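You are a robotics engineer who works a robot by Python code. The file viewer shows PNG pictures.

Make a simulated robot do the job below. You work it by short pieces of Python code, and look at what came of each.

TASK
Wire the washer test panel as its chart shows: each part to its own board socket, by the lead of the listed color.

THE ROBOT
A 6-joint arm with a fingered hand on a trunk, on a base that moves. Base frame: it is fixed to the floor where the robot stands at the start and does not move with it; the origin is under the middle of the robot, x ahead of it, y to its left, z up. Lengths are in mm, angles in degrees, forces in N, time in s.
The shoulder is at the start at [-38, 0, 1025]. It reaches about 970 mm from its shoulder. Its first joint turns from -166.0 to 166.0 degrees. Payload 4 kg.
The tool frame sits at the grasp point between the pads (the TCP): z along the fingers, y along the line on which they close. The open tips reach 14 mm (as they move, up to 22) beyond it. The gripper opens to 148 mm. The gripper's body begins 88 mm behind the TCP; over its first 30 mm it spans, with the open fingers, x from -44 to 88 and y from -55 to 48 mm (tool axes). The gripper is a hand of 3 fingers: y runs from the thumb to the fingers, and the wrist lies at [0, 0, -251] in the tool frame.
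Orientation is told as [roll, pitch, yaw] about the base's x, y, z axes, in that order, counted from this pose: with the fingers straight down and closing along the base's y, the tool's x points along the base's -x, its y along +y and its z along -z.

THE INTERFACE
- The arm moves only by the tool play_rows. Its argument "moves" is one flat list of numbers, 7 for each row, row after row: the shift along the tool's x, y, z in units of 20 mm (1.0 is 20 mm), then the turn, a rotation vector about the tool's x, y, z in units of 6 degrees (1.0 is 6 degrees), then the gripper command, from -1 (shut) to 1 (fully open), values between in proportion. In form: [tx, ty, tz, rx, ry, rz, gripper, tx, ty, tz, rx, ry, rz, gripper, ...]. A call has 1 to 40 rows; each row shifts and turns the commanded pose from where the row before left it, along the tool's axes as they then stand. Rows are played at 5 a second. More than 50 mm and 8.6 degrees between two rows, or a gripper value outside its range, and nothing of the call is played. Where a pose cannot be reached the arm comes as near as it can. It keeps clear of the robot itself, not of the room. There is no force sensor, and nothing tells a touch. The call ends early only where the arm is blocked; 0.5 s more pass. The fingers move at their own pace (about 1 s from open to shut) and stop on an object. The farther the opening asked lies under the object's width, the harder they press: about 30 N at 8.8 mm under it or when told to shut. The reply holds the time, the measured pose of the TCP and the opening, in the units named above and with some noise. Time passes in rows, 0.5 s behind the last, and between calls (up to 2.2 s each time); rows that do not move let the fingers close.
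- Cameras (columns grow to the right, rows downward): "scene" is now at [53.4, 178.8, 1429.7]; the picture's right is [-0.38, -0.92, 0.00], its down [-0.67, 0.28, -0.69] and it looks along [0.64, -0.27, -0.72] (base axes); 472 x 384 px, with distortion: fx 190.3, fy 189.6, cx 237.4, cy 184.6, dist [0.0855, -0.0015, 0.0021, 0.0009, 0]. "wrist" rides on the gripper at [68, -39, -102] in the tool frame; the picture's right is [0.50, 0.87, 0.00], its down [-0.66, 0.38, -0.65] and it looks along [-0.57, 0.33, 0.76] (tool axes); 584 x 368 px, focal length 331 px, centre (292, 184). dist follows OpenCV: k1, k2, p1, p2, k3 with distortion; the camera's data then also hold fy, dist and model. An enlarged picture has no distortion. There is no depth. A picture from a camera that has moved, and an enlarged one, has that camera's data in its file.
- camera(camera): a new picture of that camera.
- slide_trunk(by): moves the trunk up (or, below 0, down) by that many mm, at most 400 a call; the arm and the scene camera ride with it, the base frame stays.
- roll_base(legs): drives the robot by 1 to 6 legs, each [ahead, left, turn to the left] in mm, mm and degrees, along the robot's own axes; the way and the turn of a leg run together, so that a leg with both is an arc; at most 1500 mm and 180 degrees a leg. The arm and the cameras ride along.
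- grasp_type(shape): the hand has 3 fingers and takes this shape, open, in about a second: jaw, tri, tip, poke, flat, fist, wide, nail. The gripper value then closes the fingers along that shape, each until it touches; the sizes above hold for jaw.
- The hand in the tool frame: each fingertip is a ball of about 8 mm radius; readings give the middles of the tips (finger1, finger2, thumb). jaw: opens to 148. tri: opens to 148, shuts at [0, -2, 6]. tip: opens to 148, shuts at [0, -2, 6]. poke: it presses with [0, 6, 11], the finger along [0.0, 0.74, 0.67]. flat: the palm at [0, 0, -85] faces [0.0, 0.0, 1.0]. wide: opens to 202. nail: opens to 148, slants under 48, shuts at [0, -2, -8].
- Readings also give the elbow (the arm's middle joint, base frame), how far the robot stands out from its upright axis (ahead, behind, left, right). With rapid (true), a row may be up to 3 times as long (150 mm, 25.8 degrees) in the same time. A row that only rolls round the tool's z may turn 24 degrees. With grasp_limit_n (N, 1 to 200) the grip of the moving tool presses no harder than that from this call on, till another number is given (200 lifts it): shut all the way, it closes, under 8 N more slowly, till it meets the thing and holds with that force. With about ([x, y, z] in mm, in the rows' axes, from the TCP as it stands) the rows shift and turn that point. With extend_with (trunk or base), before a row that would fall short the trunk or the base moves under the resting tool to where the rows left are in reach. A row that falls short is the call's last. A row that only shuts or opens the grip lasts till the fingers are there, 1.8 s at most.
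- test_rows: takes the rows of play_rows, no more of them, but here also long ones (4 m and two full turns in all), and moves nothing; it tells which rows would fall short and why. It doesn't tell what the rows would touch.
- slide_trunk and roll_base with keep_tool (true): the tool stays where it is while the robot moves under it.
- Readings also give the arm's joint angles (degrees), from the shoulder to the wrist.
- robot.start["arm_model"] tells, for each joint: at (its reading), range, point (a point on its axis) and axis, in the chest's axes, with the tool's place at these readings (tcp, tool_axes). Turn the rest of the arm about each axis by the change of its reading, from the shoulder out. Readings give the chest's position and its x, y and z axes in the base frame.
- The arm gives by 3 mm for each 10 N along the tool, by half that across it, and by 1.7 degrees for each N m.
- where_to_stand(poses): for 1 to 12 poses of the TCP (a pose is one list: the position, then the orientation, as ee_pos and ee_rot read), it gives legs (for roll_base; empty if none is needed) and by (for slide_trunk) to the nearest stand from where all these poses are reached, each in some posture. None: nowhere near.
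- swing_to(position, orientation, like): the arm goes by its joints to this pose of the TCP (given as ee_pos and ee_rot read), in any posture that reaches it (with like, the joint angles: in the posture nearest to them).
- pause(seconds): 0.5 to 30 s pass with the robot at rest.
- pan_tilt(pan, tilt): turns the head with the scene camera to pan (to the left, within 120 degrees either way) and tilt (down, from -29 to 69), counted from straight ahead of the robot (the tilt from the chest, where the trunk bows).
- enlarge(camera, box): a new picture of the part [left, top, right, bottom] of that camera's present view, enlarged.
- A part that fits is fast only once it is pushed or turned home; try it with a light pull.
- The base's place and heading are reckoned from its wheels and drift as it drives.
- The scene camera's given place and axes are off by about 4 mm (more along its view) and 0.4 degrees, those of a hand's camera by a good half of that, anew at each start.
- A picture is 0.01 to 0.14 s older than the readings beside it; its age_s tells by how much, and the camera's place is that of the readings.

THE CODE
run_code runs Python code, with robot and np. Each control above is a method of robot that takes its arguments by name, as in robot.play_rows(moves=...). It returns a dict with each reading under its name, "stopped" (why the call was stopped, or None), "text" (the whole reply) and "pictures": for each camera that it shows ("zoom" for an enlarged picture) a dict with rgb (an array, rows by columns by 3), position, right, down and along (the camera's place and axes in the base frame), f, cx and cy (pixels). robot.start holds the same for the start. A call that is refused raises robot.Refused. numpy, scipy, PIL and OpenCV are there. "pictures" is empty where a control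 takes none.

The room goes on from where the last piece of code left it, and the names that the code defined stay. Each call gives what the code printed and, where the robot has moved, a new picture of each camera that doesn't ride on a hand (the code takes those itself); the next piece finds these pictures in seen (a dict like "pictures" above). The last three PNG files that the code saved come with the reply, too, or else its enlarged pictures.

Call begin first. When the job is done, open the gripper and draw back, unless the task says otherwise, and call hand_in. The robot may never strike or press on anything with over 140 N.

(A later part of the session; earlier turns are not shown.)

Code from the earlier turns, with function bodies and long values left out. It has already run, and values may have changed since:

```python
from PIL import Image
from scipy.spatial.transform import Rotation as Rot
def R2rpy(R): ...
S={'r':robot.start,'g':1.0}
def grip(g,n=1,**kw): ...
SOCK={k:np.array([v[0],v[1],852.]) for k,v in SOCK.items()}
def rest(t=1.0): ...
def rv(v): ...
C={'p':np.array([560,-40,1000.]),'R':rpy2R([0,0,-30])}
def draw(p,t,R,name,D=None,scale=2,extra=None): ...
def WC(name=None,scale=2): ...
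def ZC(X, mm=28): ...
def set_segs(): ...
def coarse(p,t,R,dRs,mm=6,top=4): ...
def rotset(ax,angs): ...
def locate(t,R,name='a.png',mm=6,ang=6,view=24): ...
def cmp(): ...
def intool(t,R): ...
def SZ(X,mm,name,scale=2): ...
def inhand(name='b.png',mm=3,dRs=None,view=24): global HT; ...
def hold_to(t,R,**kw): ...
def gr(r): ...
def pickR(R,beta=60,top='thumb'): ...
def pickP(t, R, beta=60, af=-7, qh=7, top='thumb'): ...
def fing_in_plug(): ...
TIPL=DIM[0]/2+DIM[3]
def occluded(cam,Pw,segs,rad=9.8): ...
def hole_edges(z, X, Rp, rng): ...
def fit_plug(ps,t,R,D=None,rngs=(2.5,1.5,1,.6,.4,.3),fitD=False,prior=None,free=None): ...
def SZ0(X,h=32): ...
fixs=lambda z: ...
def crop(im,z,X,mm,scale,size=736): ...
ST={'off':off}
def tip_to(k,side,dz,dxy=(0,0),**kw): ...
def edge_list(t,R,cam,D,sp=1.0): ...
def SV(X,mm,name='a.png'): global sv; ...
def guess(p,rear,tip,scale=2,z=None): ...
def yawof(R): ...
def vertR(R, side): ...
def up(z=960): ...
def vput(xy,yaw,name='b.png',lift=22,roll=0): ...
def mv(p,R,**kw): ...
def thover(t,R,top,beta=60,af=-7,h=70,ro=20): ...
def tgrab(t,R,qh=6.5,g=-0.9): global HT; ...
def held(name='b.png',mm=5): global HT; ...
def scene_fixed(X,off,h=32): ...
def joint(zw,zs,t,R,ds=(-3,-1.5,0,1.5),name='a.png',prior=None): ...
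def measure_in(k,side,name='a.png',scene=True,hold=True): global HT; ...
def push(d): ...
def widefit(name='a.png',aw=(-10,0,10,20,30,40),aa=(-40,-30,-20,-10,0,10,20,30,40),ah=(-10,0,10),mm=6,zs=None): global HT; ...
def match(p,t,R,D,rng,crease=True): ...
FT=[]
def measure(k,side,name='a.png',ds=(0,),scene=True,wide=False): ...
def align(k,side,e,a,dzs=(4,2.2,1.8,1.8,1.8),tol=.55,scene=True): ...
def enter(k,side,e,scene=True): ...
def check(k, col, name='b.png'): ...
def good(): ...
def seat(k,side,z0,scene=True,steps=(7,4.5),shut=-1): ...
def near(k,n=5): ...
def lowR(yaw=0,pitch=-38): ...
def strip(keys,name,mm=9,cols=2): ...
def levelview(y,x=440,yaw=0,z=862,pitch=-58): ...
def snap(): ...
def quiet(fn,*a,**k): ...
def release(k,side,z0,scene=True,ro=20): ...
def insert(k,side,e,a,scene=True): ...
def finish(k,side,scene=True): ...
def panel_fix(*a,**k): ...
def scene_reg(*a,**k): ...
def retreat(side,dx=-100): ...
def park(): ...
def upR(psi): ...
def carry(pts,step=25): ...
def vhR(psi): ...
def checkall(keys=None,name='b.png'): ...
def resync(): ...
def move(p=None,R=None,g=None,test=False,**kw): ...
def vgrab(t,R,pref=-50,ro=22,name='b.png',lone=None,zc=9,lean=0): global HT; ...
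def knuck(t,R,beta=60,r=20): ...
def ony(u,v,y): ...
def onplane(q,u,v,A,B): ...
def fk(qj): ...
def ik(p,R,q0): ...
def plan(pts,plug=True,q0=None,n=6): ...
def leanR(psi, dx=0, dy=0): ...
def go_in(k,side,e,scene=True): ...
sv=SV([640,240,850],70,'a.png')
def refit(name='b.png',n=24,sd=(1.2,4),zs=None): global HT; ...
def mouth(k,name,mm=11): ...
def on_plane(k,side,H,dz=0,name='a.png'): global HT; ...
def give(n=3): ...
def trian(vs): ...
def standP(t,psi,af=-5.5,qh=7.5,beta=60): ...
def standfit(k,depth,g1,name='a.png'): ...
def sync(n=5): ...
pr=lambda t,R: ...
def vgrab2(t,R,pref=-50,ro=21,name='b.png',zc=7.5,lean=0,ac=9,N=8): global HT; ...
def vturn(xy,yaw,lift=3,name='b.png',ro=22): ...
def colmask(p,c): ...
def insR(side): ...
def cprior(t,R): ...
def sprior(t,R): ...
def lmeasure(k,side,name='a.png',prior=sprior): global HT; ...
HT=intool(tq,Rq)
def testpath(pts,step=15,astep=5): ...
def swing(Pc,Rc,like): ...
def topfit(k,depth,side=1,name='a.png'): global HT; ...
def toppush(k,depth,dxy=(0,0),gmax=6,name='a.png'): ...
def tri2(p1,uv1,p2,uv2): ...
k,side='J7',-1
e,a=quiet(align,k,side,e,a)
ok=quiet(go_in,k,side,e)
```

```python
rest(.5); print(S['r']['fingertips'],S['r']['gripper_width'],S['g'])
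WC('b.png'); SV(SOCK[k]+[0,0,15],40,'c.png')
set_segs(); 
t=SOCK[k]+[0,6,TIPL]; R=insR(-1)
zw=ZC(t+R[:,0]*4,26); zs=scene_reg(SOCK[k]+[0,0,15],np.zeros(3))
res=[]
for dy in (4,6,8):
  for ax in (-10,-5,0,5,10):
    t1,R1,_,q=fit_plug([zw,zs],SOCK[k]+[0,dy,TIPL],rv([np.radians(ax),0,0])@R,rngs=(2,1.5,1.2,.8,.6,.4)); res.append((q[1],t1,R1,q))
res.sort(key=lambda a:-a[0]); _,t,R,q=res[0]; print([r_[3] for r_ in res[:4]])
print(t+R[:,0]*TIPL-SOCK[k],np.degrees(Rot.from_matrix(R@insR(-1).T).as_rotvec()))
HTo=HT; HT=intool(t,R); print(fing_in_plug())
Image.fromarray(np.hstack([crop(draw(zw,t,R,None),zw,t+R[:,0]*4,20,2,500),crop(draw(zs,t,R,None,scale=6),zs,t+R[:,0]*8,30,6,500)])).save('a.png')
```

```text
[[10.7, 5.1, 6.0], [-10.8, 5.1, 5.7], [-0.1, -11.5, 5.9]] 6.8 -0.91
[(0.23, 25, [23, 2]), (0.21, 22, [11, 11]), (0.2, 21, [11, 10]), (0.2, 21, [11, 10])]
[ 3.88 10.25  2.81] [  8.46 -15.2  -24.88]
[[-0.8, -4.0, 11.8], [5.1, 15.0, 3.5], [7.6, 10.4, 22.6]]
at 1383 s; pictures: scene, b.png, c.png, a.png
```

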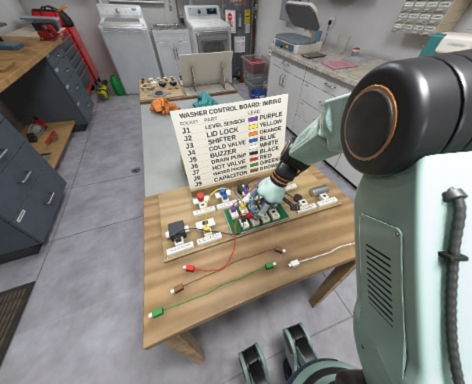

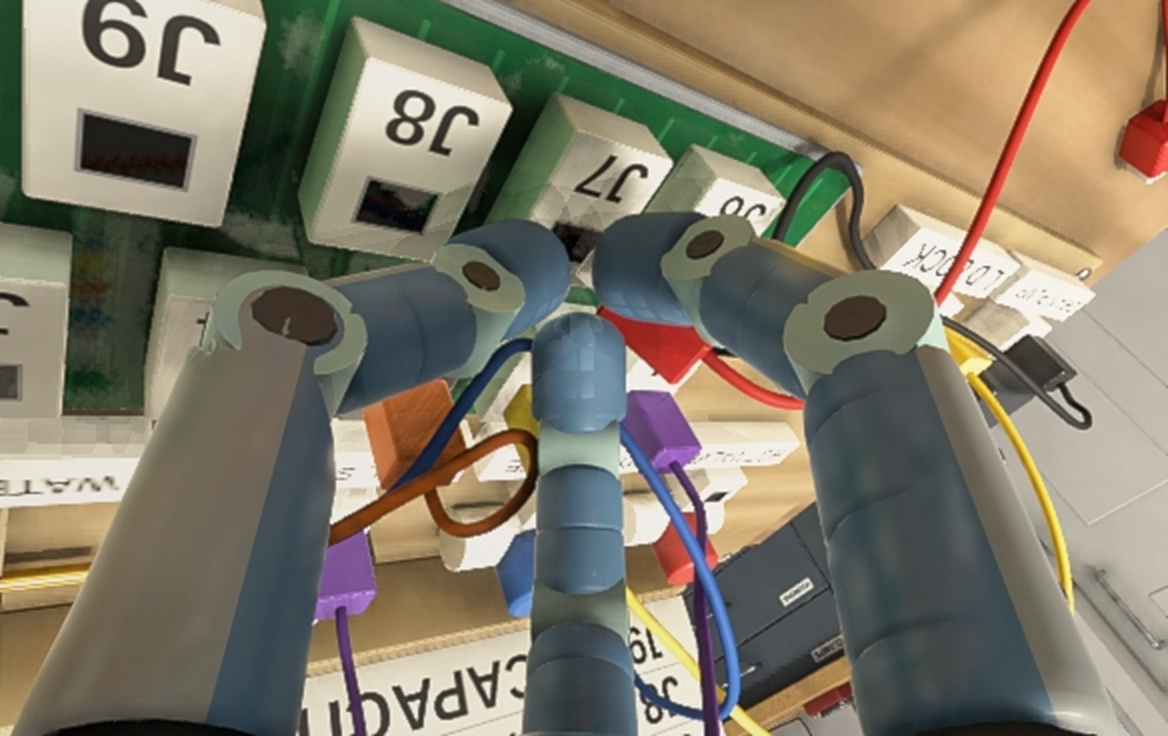

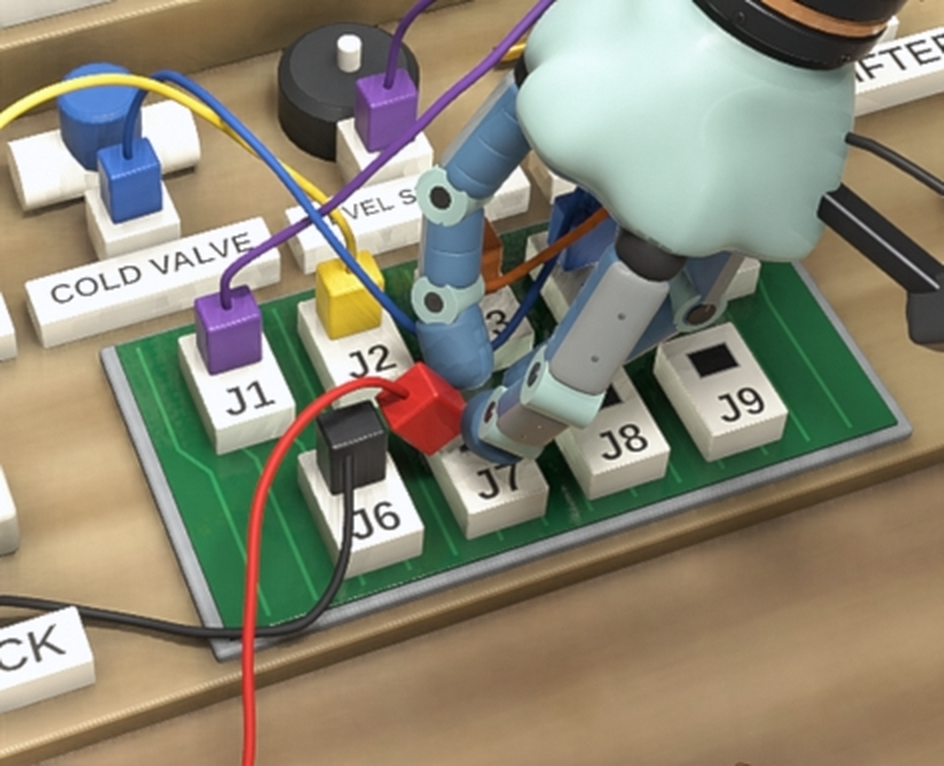

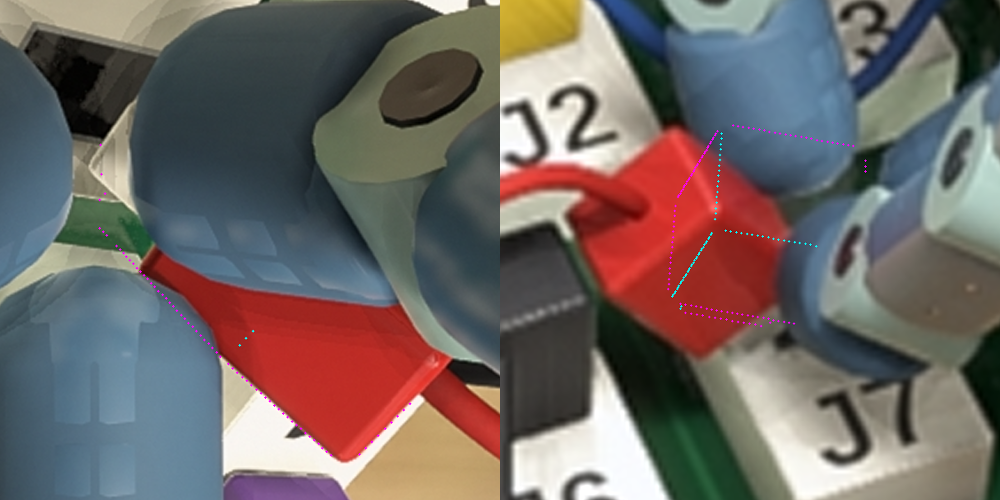

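```python
print([f.tolist() for f in FT]); HT=HTo
move(C['p']+[0,-10,6],step=4); rest(.5)
move(C['p']+[-6,-8,22],step=8); rest(.5)
grip(gr(22),grasp_limit_n=200); rest(.5)
WC('b.png'); SV(SOCK[k]+[0,10,15],40,'c.png')
```

```text
[[[12.6, 4.9, 5.1], [-11.4, 3.6, 6.0], [-0.2, -8.2, 3.4]], [[12.6, 4.9, 5.1], [-11.4, 3.6, 6.0], [-0.2, -8.2, 3.4]], [[12.6, 4.9, 5.1], [-11.4, 3.6, 6.0], [-0.2, -8.2, 3.4]], [[12.6, 4.9, 5.1], [-11.4, 3.6, 6.0], [-0.2, -8.2, 3.4]]]
at 1389 s; pictures: scene, b.png, c.png
```

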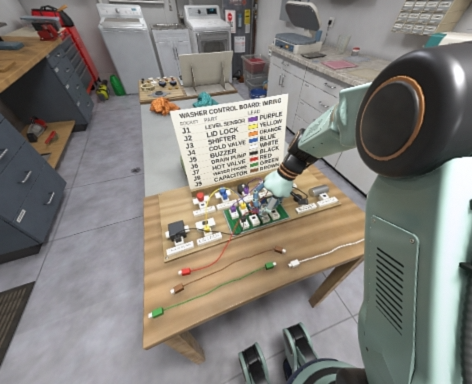

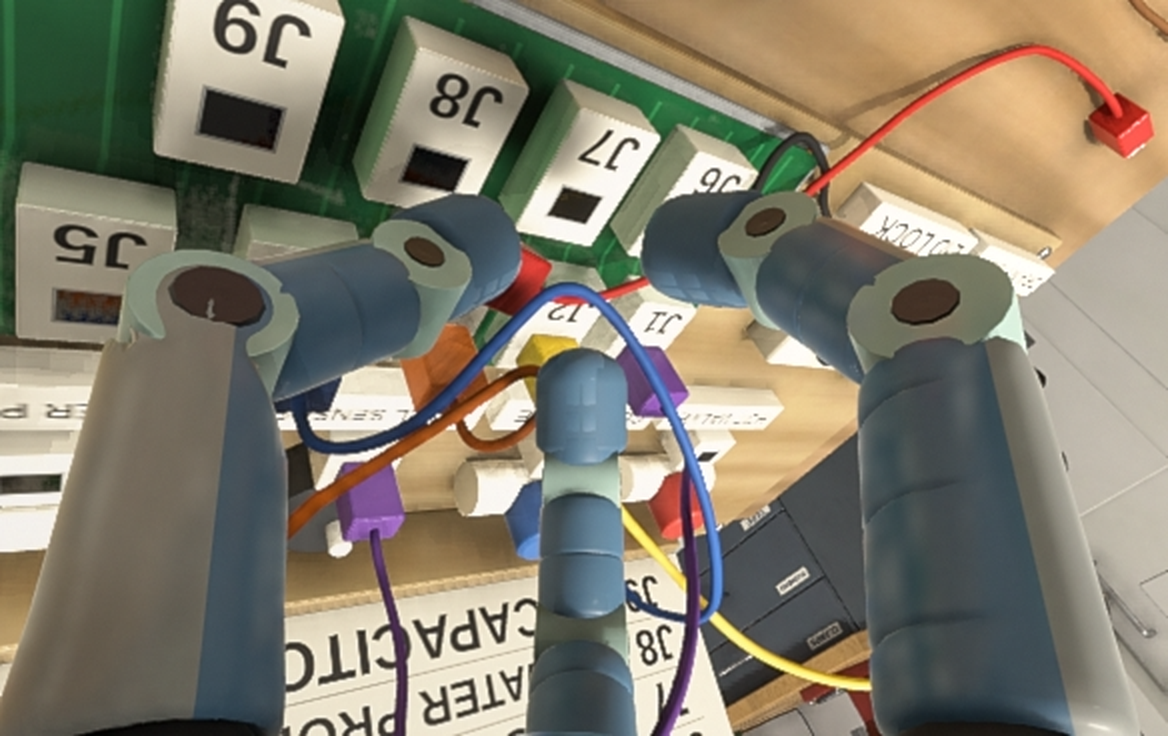

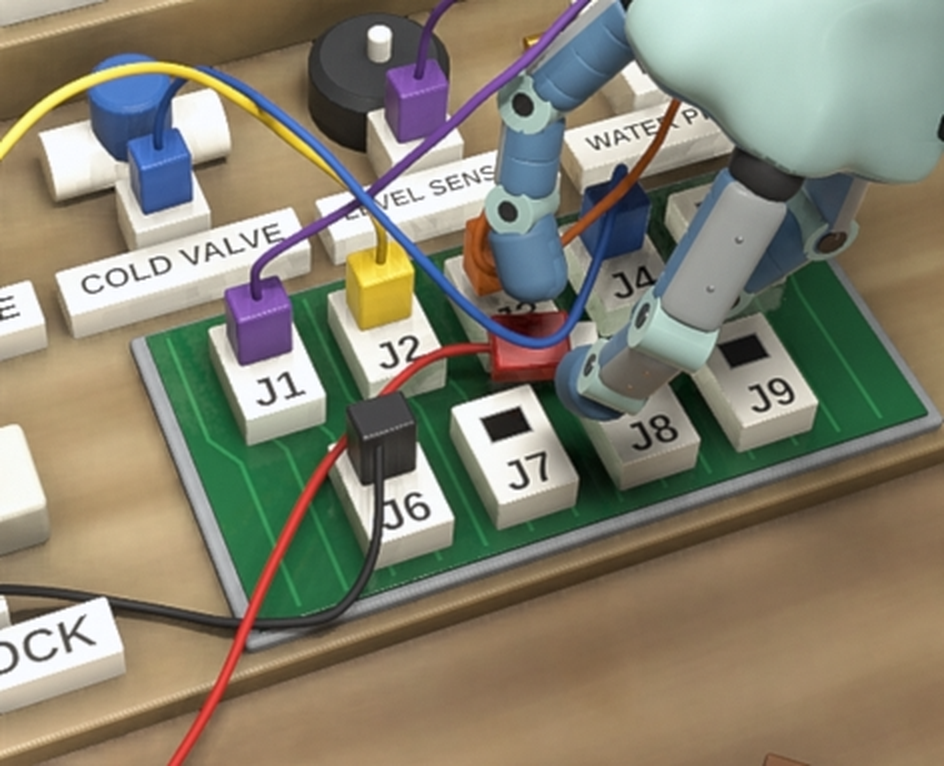

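```python
move(C['p']+[-8,0,25],step=8); move(C['p']+[-40,0,25],step=12); move(C['p']+[-50,-20,20],step=20)
park()
SV([560,130,830],190,'a.png')
```

```text
at 1395 s; pictures: scene, a.png
```

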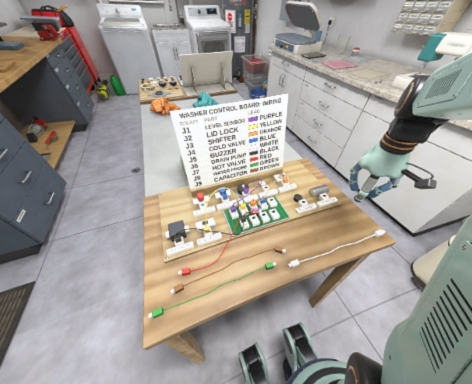

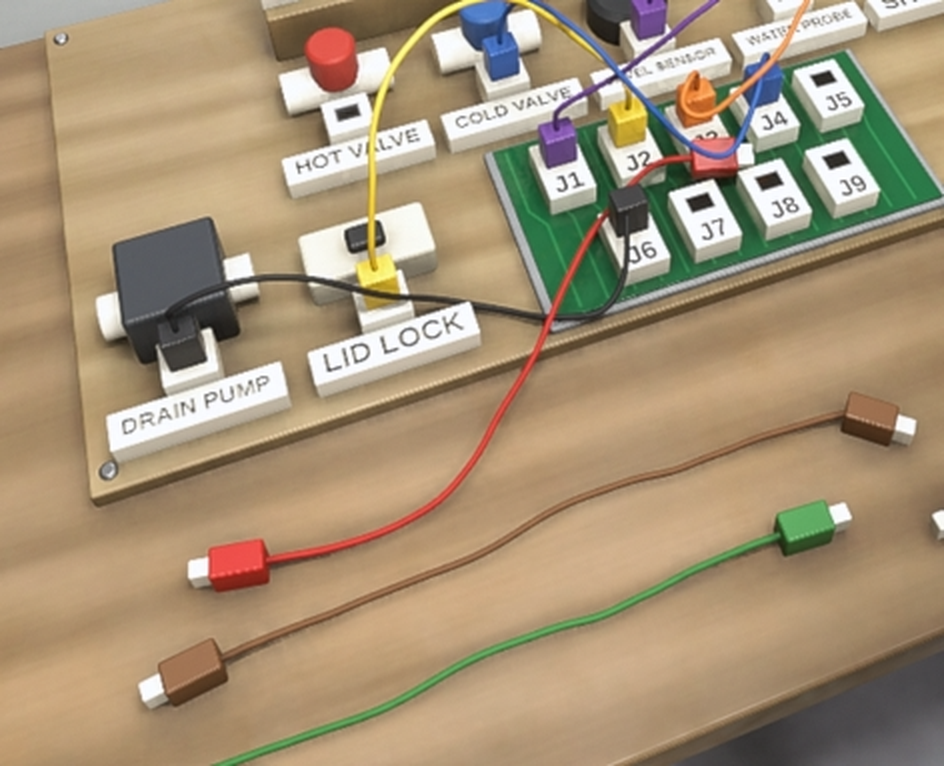

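```python
t,R=guess(sv,(268,560),(190,573))
mv([500,100,980],[0,0,-60]); 
t,R=vgrab(t,R,pref=-60)
print(S['r']['fingertips'],S['r']['gripper_width'],fing_in_plug(),R2rpy(C['R']))
```

```text
[523.8 247.4 828.2] 79.4 34.0
plug [522.68 248.   829.21] [-0.87 -0.01 80.62] (1.0, 103, [103])
plug [522.67 247.   830.23] [ 0.3  -0.51 82.76] (1.0, 82, [82])
in hand [-5.85  0.58  6.58] a [ 0.59  0.81 -0.01] h [-0.06  0.04 -1.  ] (1.0, 43, [43]) [[14.1, 6.6, 4.5], [-15.2, 7.0, 4.7], [-0.3, -12.7, 5.3]]
[ 4.28 -0.39 86.61]
[[14.1, 6.6, 4.5], [-15.2, 7.0, 4.7], [-0.3, -12.7, 5.3]] 17.4 [[16.6, 12.7, 1.0], [-0.3, -11.2, 2.7], [-7.5, 12.4, 0.4]] [  0.     0.   -39.38]
at 1404 s; pictures: scene, b.png
```

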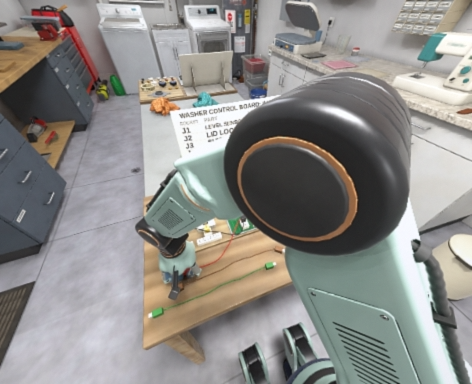

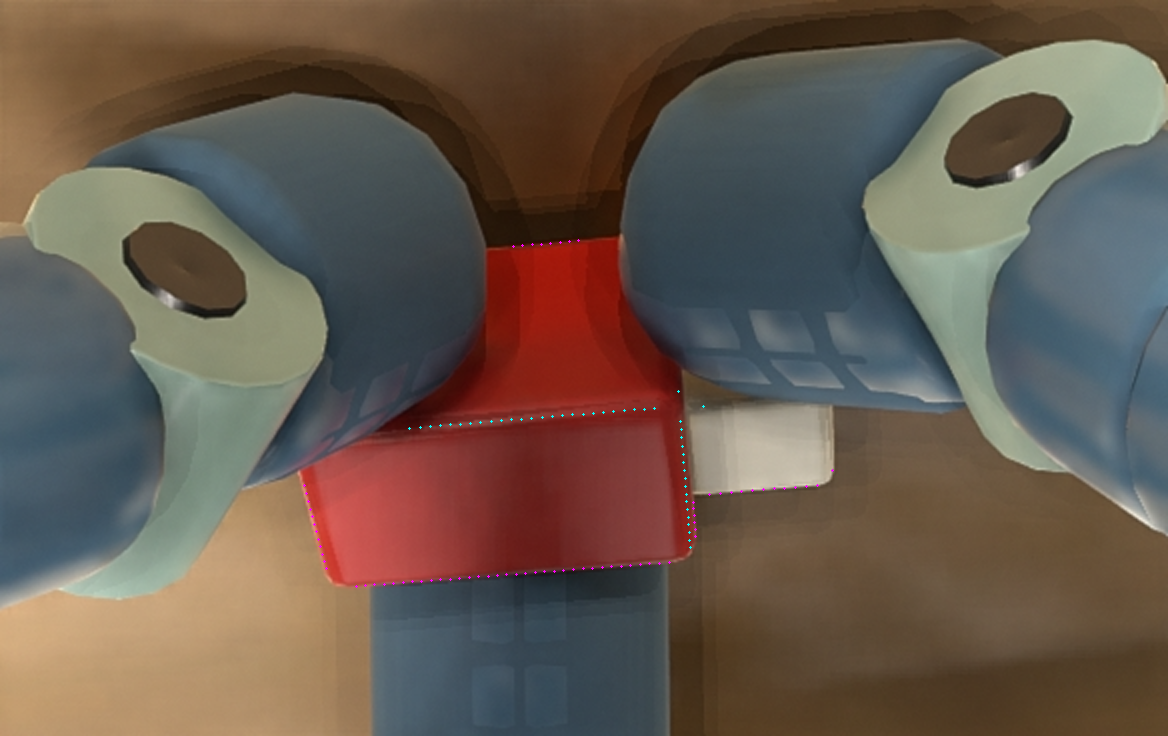

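```python
Rb=C['R'].copy(); zB=C['p'][2]
for P in [(525,240,870),(530,220,960),(545,195,1040)]:
    mv(P,Rb,step=15)
rest(.5); print(S['r']['gripper_width']); SV([610,40,900],130,'a.png'); WC('b.png')
```

```text
18.5
at 1409 s; pictures: scene, a.png, b.png
```

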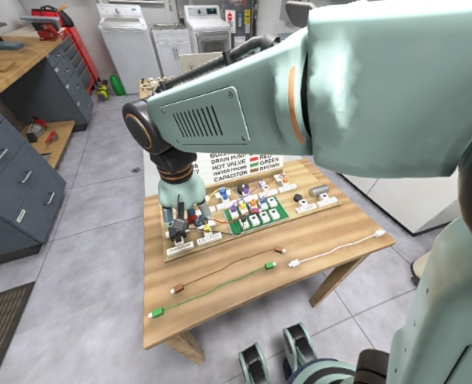

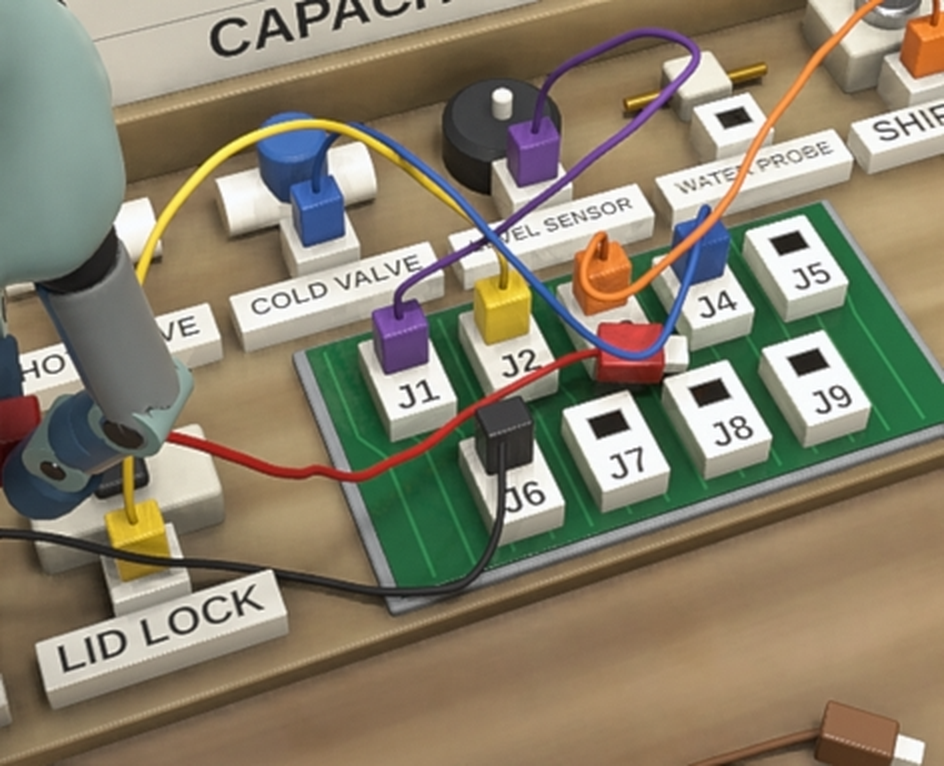

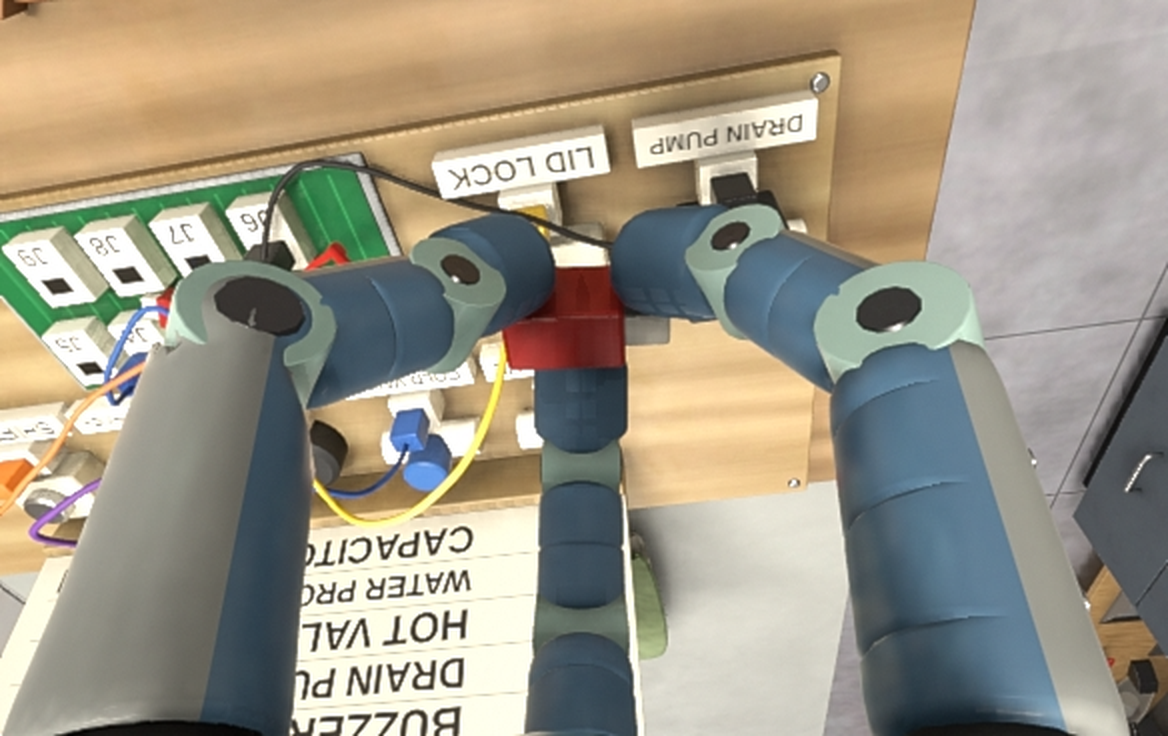

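```python
mv((560,190,1090),Rb,step=8); rest(.5); z1=SV([610,40,900],130,'a.png')
mv((575,175,1130),Rb,step=8); rest(.5); SV([610,40,900],130,'b.png'); print(S['r']['gripper_width'])
```

```text
18.8
at 1414 s; pictures: scene, a.png, b.png
```

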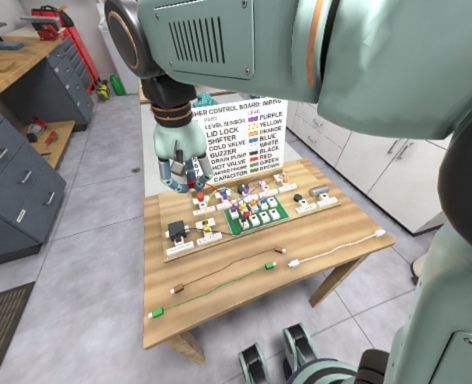

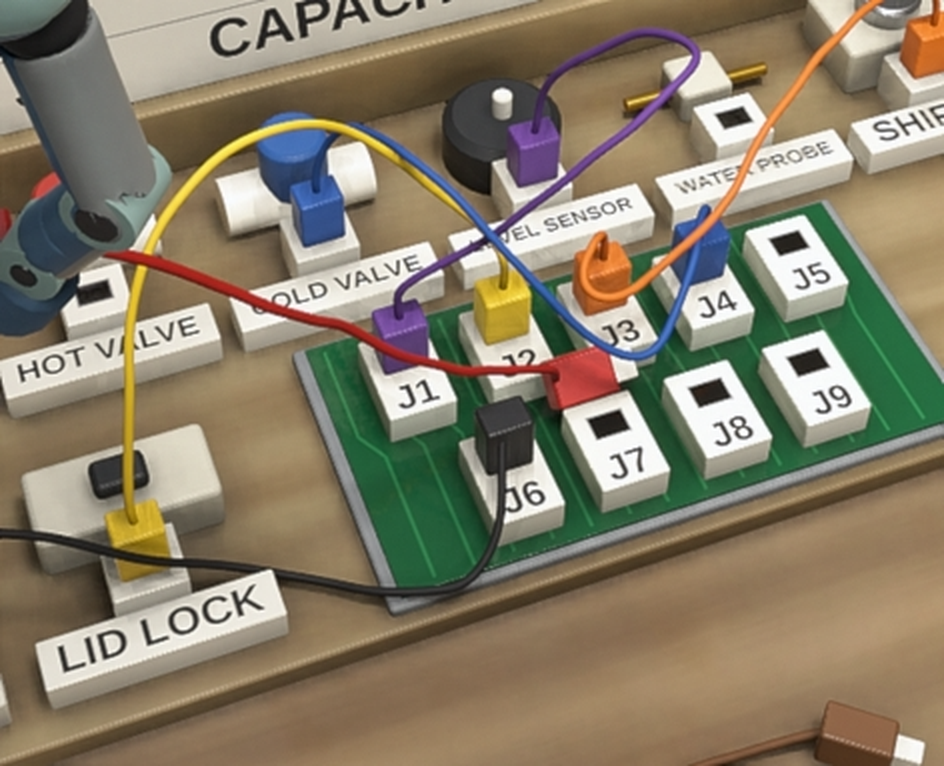

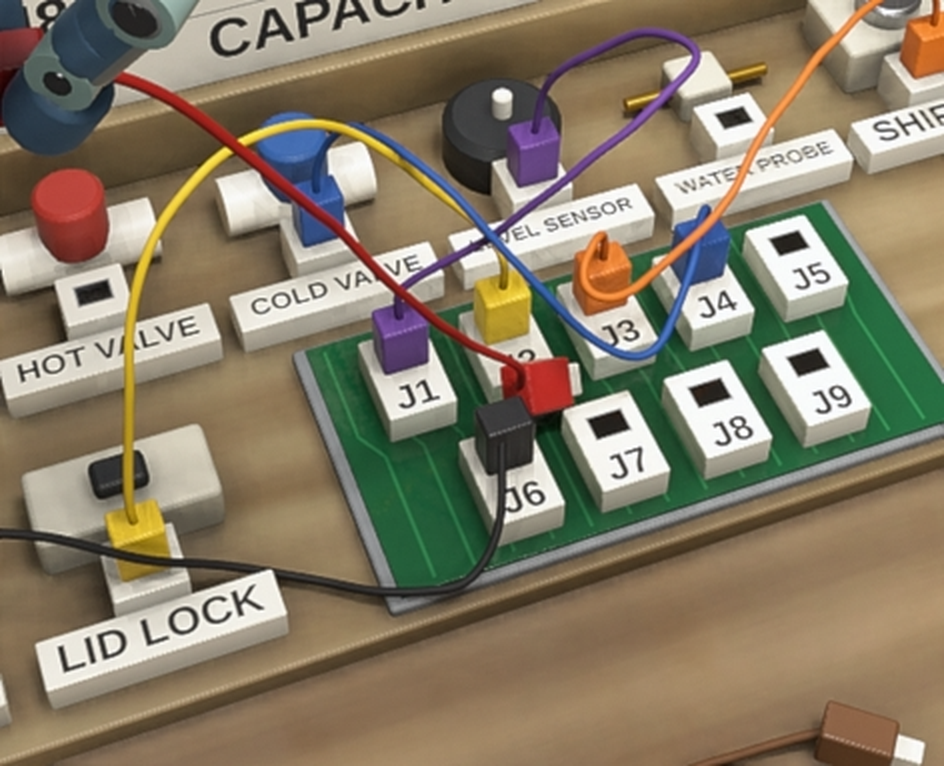

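```python
mv((610,110,1165),Rb,step=10); mv((615,70,1215),Rb,step=8); rest(1); SV([610,40,920],130,'a.png'); print(S['r']['gripper_width'])
```

```text
18.8
at 1420 s; pictures: scene, a.png
```

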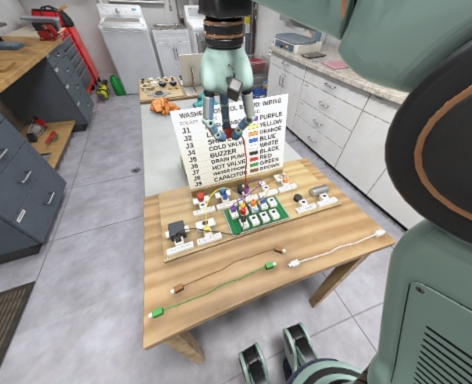

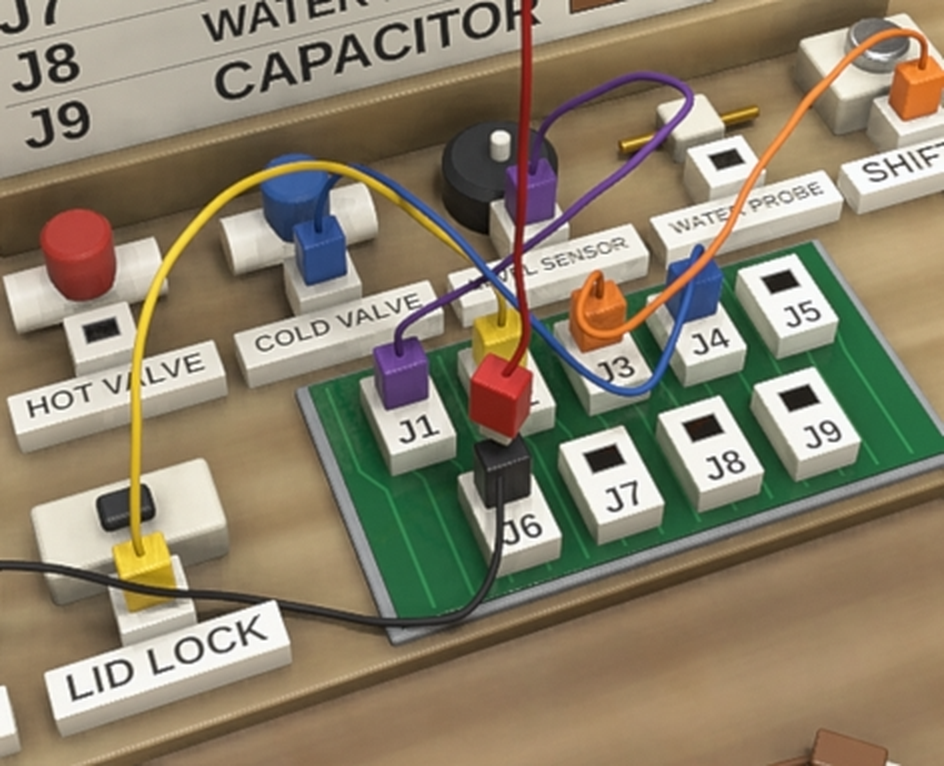

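```python
mv((560,60,1230),Rb,step=12); mv((525,-20,1220),Rb,step=15); mv((522,-95,1175),Rb,step=12); rest(2)
SV([522,-135,850],50,'a.png'); print(S['r']['gripper_width'])
```

```text
19.1
at 1430 s; pictures: scene, a.png
```

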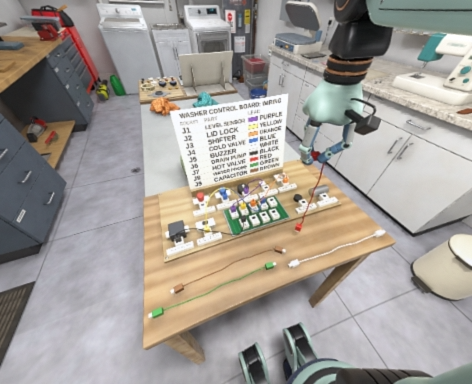

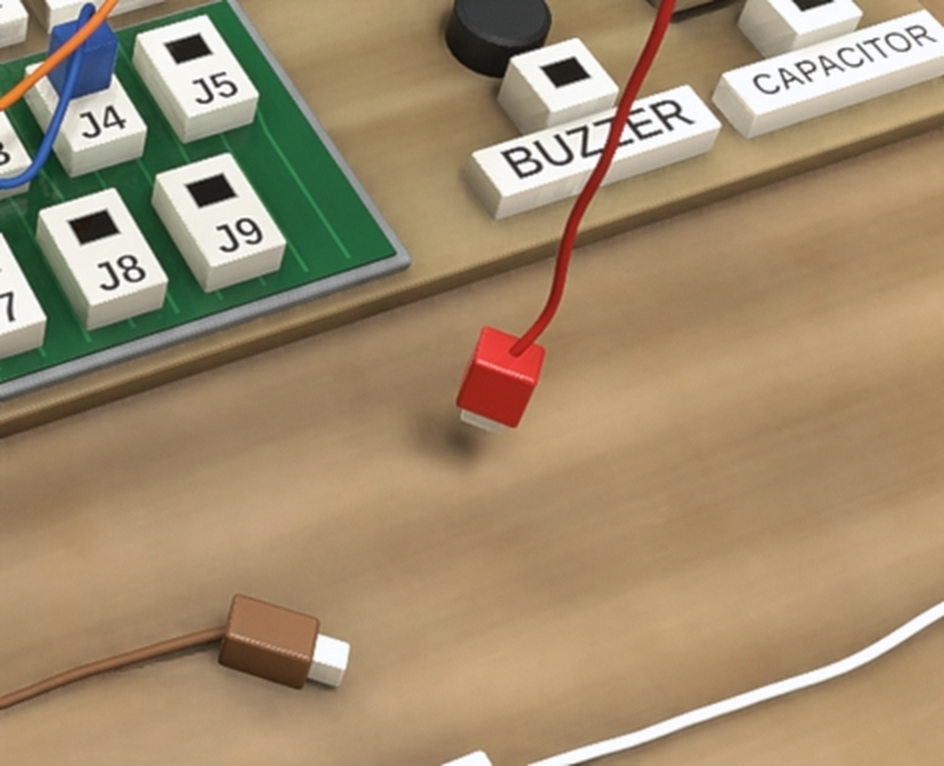

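```python
Rb2=rv([0,0,np.radians(35)])@Rb
mv((499,-104,1170),Rb2,step=6,astep=3); rest(2); SV([522,-135,850],50,'a.png')
mv((499,-100,1153),Rb2,step=5); mv((499,-60,1138),Rb2,step=8); mv((503,0,1105),Rb2,step=10); rest(.5); SV([522,-135,850],50,'b.png')
```

```text
at 1441 s; pictures: scene, a.png, b.png
```

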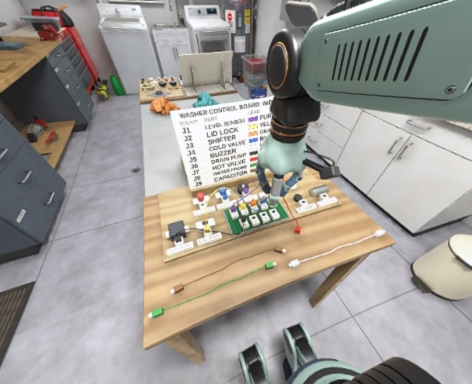

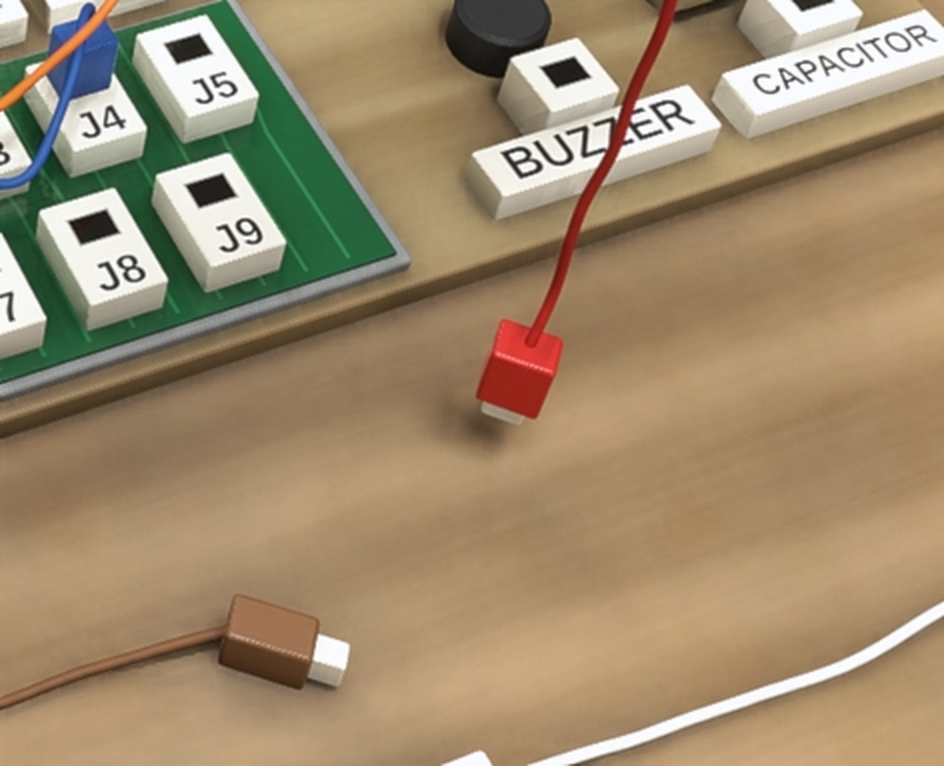

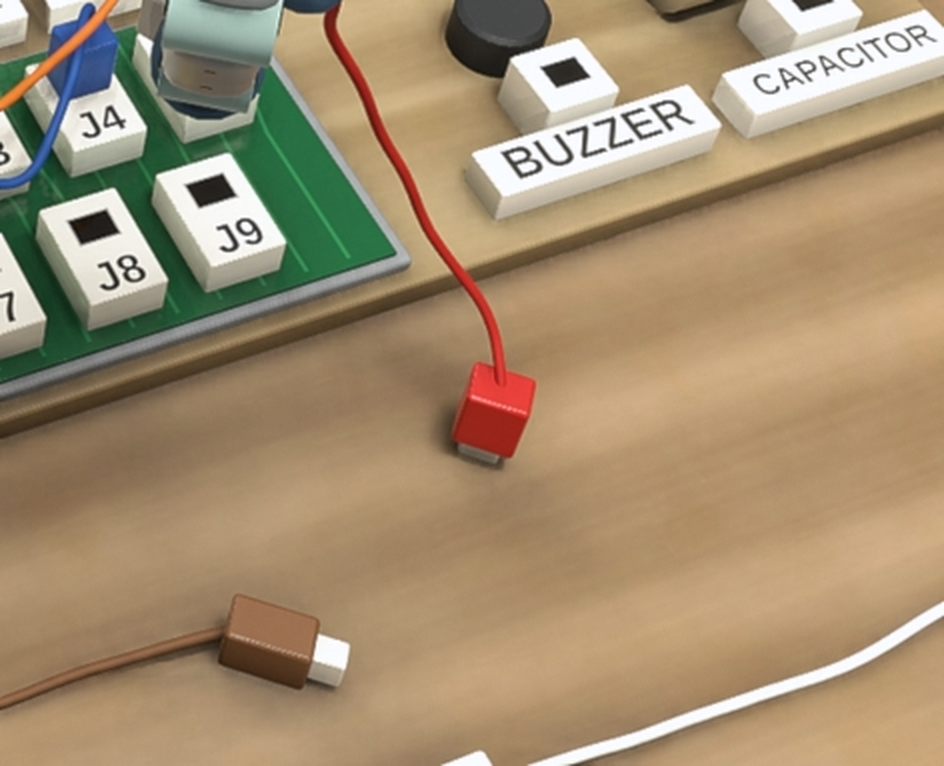

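```python
mv((590,-10,1100),Rb,step=10); mv((640,30,1075),Rb,step=8); rest(.5); SV([522,-135,850],50,'a.png'); print(S['r']['gripper_width'])
```

```text
19.1
at 1445 s; pictures: scene, a.png
```

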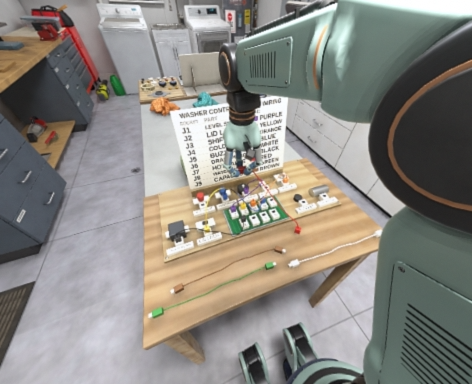

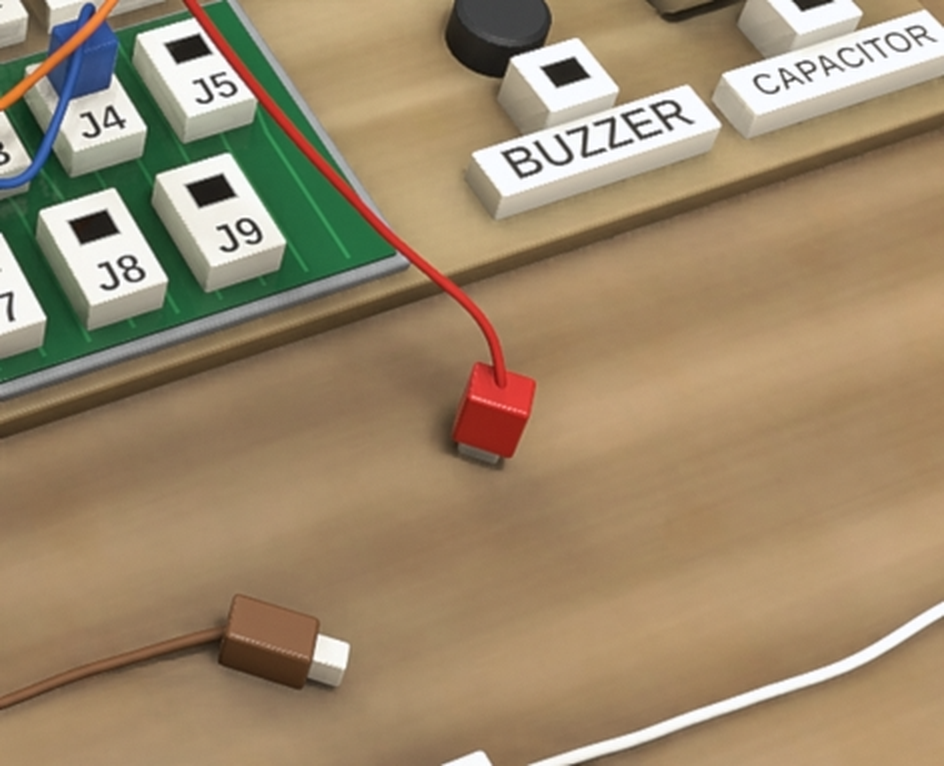

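```python
mv((662,52,1060),Rb,step=5); rest(.5); SV([522,-135,850],50,'a.png'); print(S['r']['gripper_width'])
```

```text
19.2
at 1448 s; pictures: scene, a.png
```

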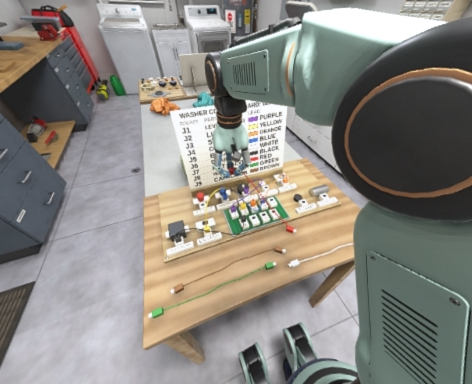

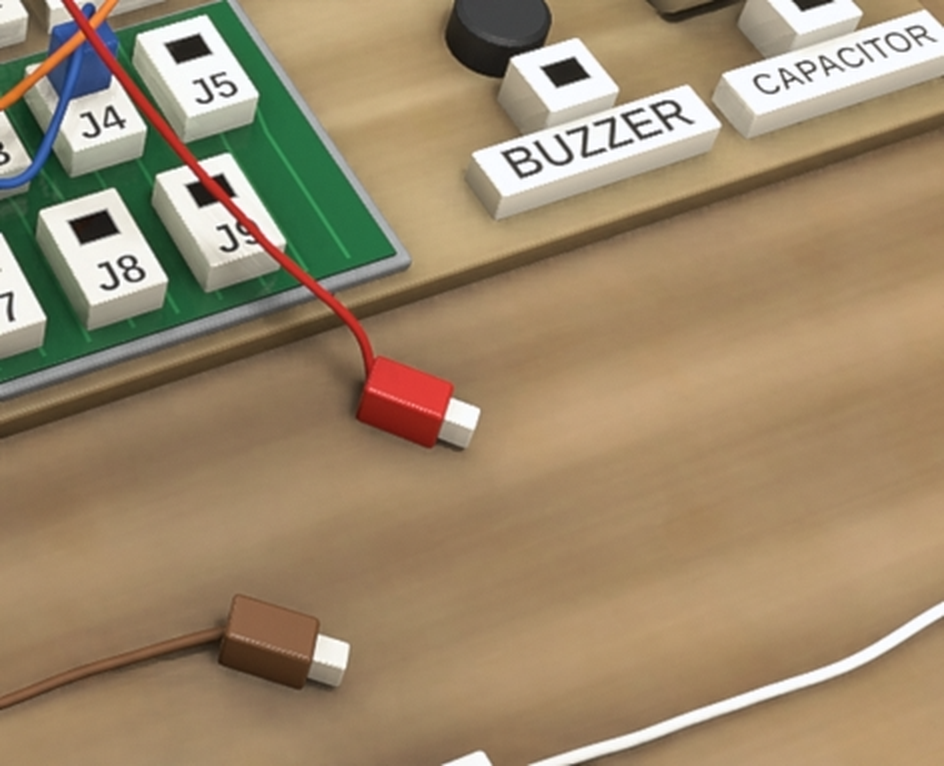

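```python
mv((600,50,1060),Rb,step=15); mv((535,80,1030),Rb,step=15); mv((522,150,940),Rb,step=15); mv((520,190,870),Rb,step=12)
t=C['p']+C['R']@HT[0]; mv((520,200,zB+4),Rb,step=8); rest(.5); widefit0=inhand('b.png',dRs=rotset([0,0,1],[-10,-5,0,5,10]),mm=5)
move([520,200,zB],step=3); rest(.5)
for r_ in (15,18,22): grip(gr(r_),grasp_limit_n=200)
move(C['p']+[0,0,45],step=10); up(960); park(); SV([530,40,830],230,'a.png')
```

```text
in hand [-5.91 -0.94  6.51] a [ 0.55  0.83 -0.07] h [-0.05 -0.05 -1.  ] (1.0, 44, [44]) [[13.0, 8.1, 4.3], [-13.6, 8.5, 5.1], [0.0, -15.3, 4.6]]
at 1467 s; pictures: scene, b.png, a.png
```

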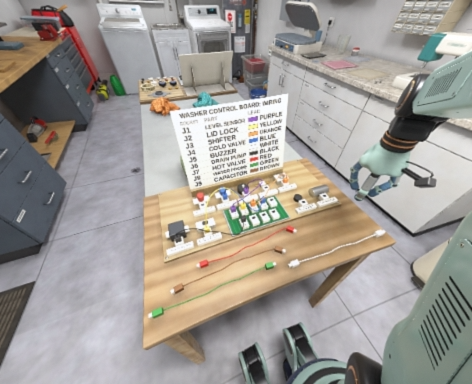

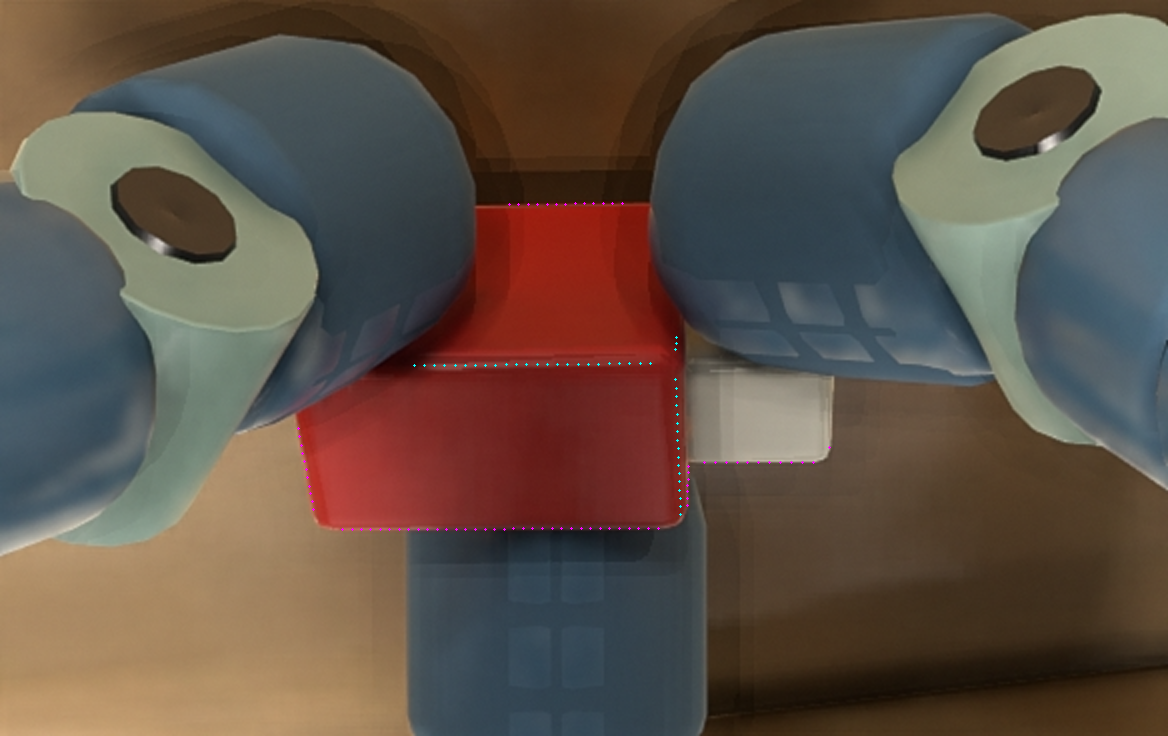

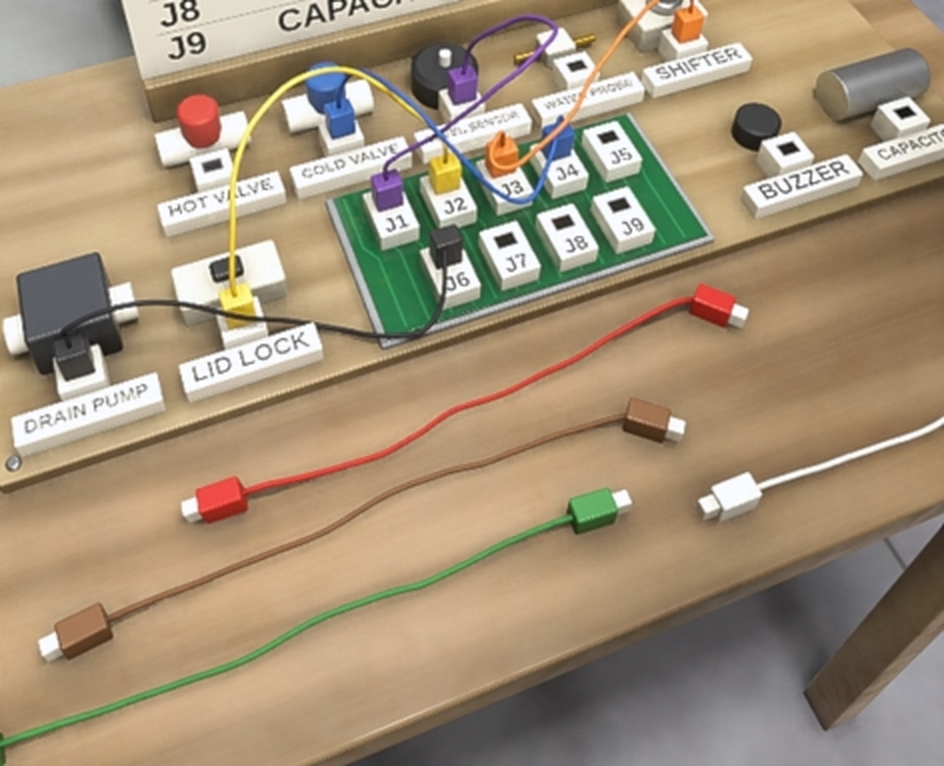

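```python
t,R=guess(sv,(694,298),(746,318))
t,R=vgrab(t,R,pref=-50)
print(fing_in_plug(),S['r']['gripper_width'],R2rpy(C['R']))
t,R=vturn([519,-140],-90,lift=4)
```

```text
[ 541.76 -125.12  828.2 ] -135.8 33.0
plug [ 540.32 -124.53  828.25] [  -0.01   -0.07 -137.18] (1.0, 105, [105])
plug [ 541.3  -123.38  827.68] [   0.44   -0.48 -138.71] (0.99, 76, [76])
in hand [-3.53  5.31  9.11] a [-0.5  -0.86 -0.02] h [-0.02  0.04 -1.  ] (1.0, 41, [41]) [[12.3, 4.1, 4.8], [-14.5, 10.5, 6.8], [-0.3, -13.7, 4.7]]
[  -1.91   -1.29 -137.09]
[[-6.8, -14.4, 4.0], [1.1, 12.0, 2.7], [14.9, -12.5, 3.7]] 15.6 [  0.     0.   -77.18]
plug [ 519.89 -140.2   828.61] [ -0.24   0.12 -95.45] (1.0, 95, [95])
at 1483 s; pictures: scene, b.png
```

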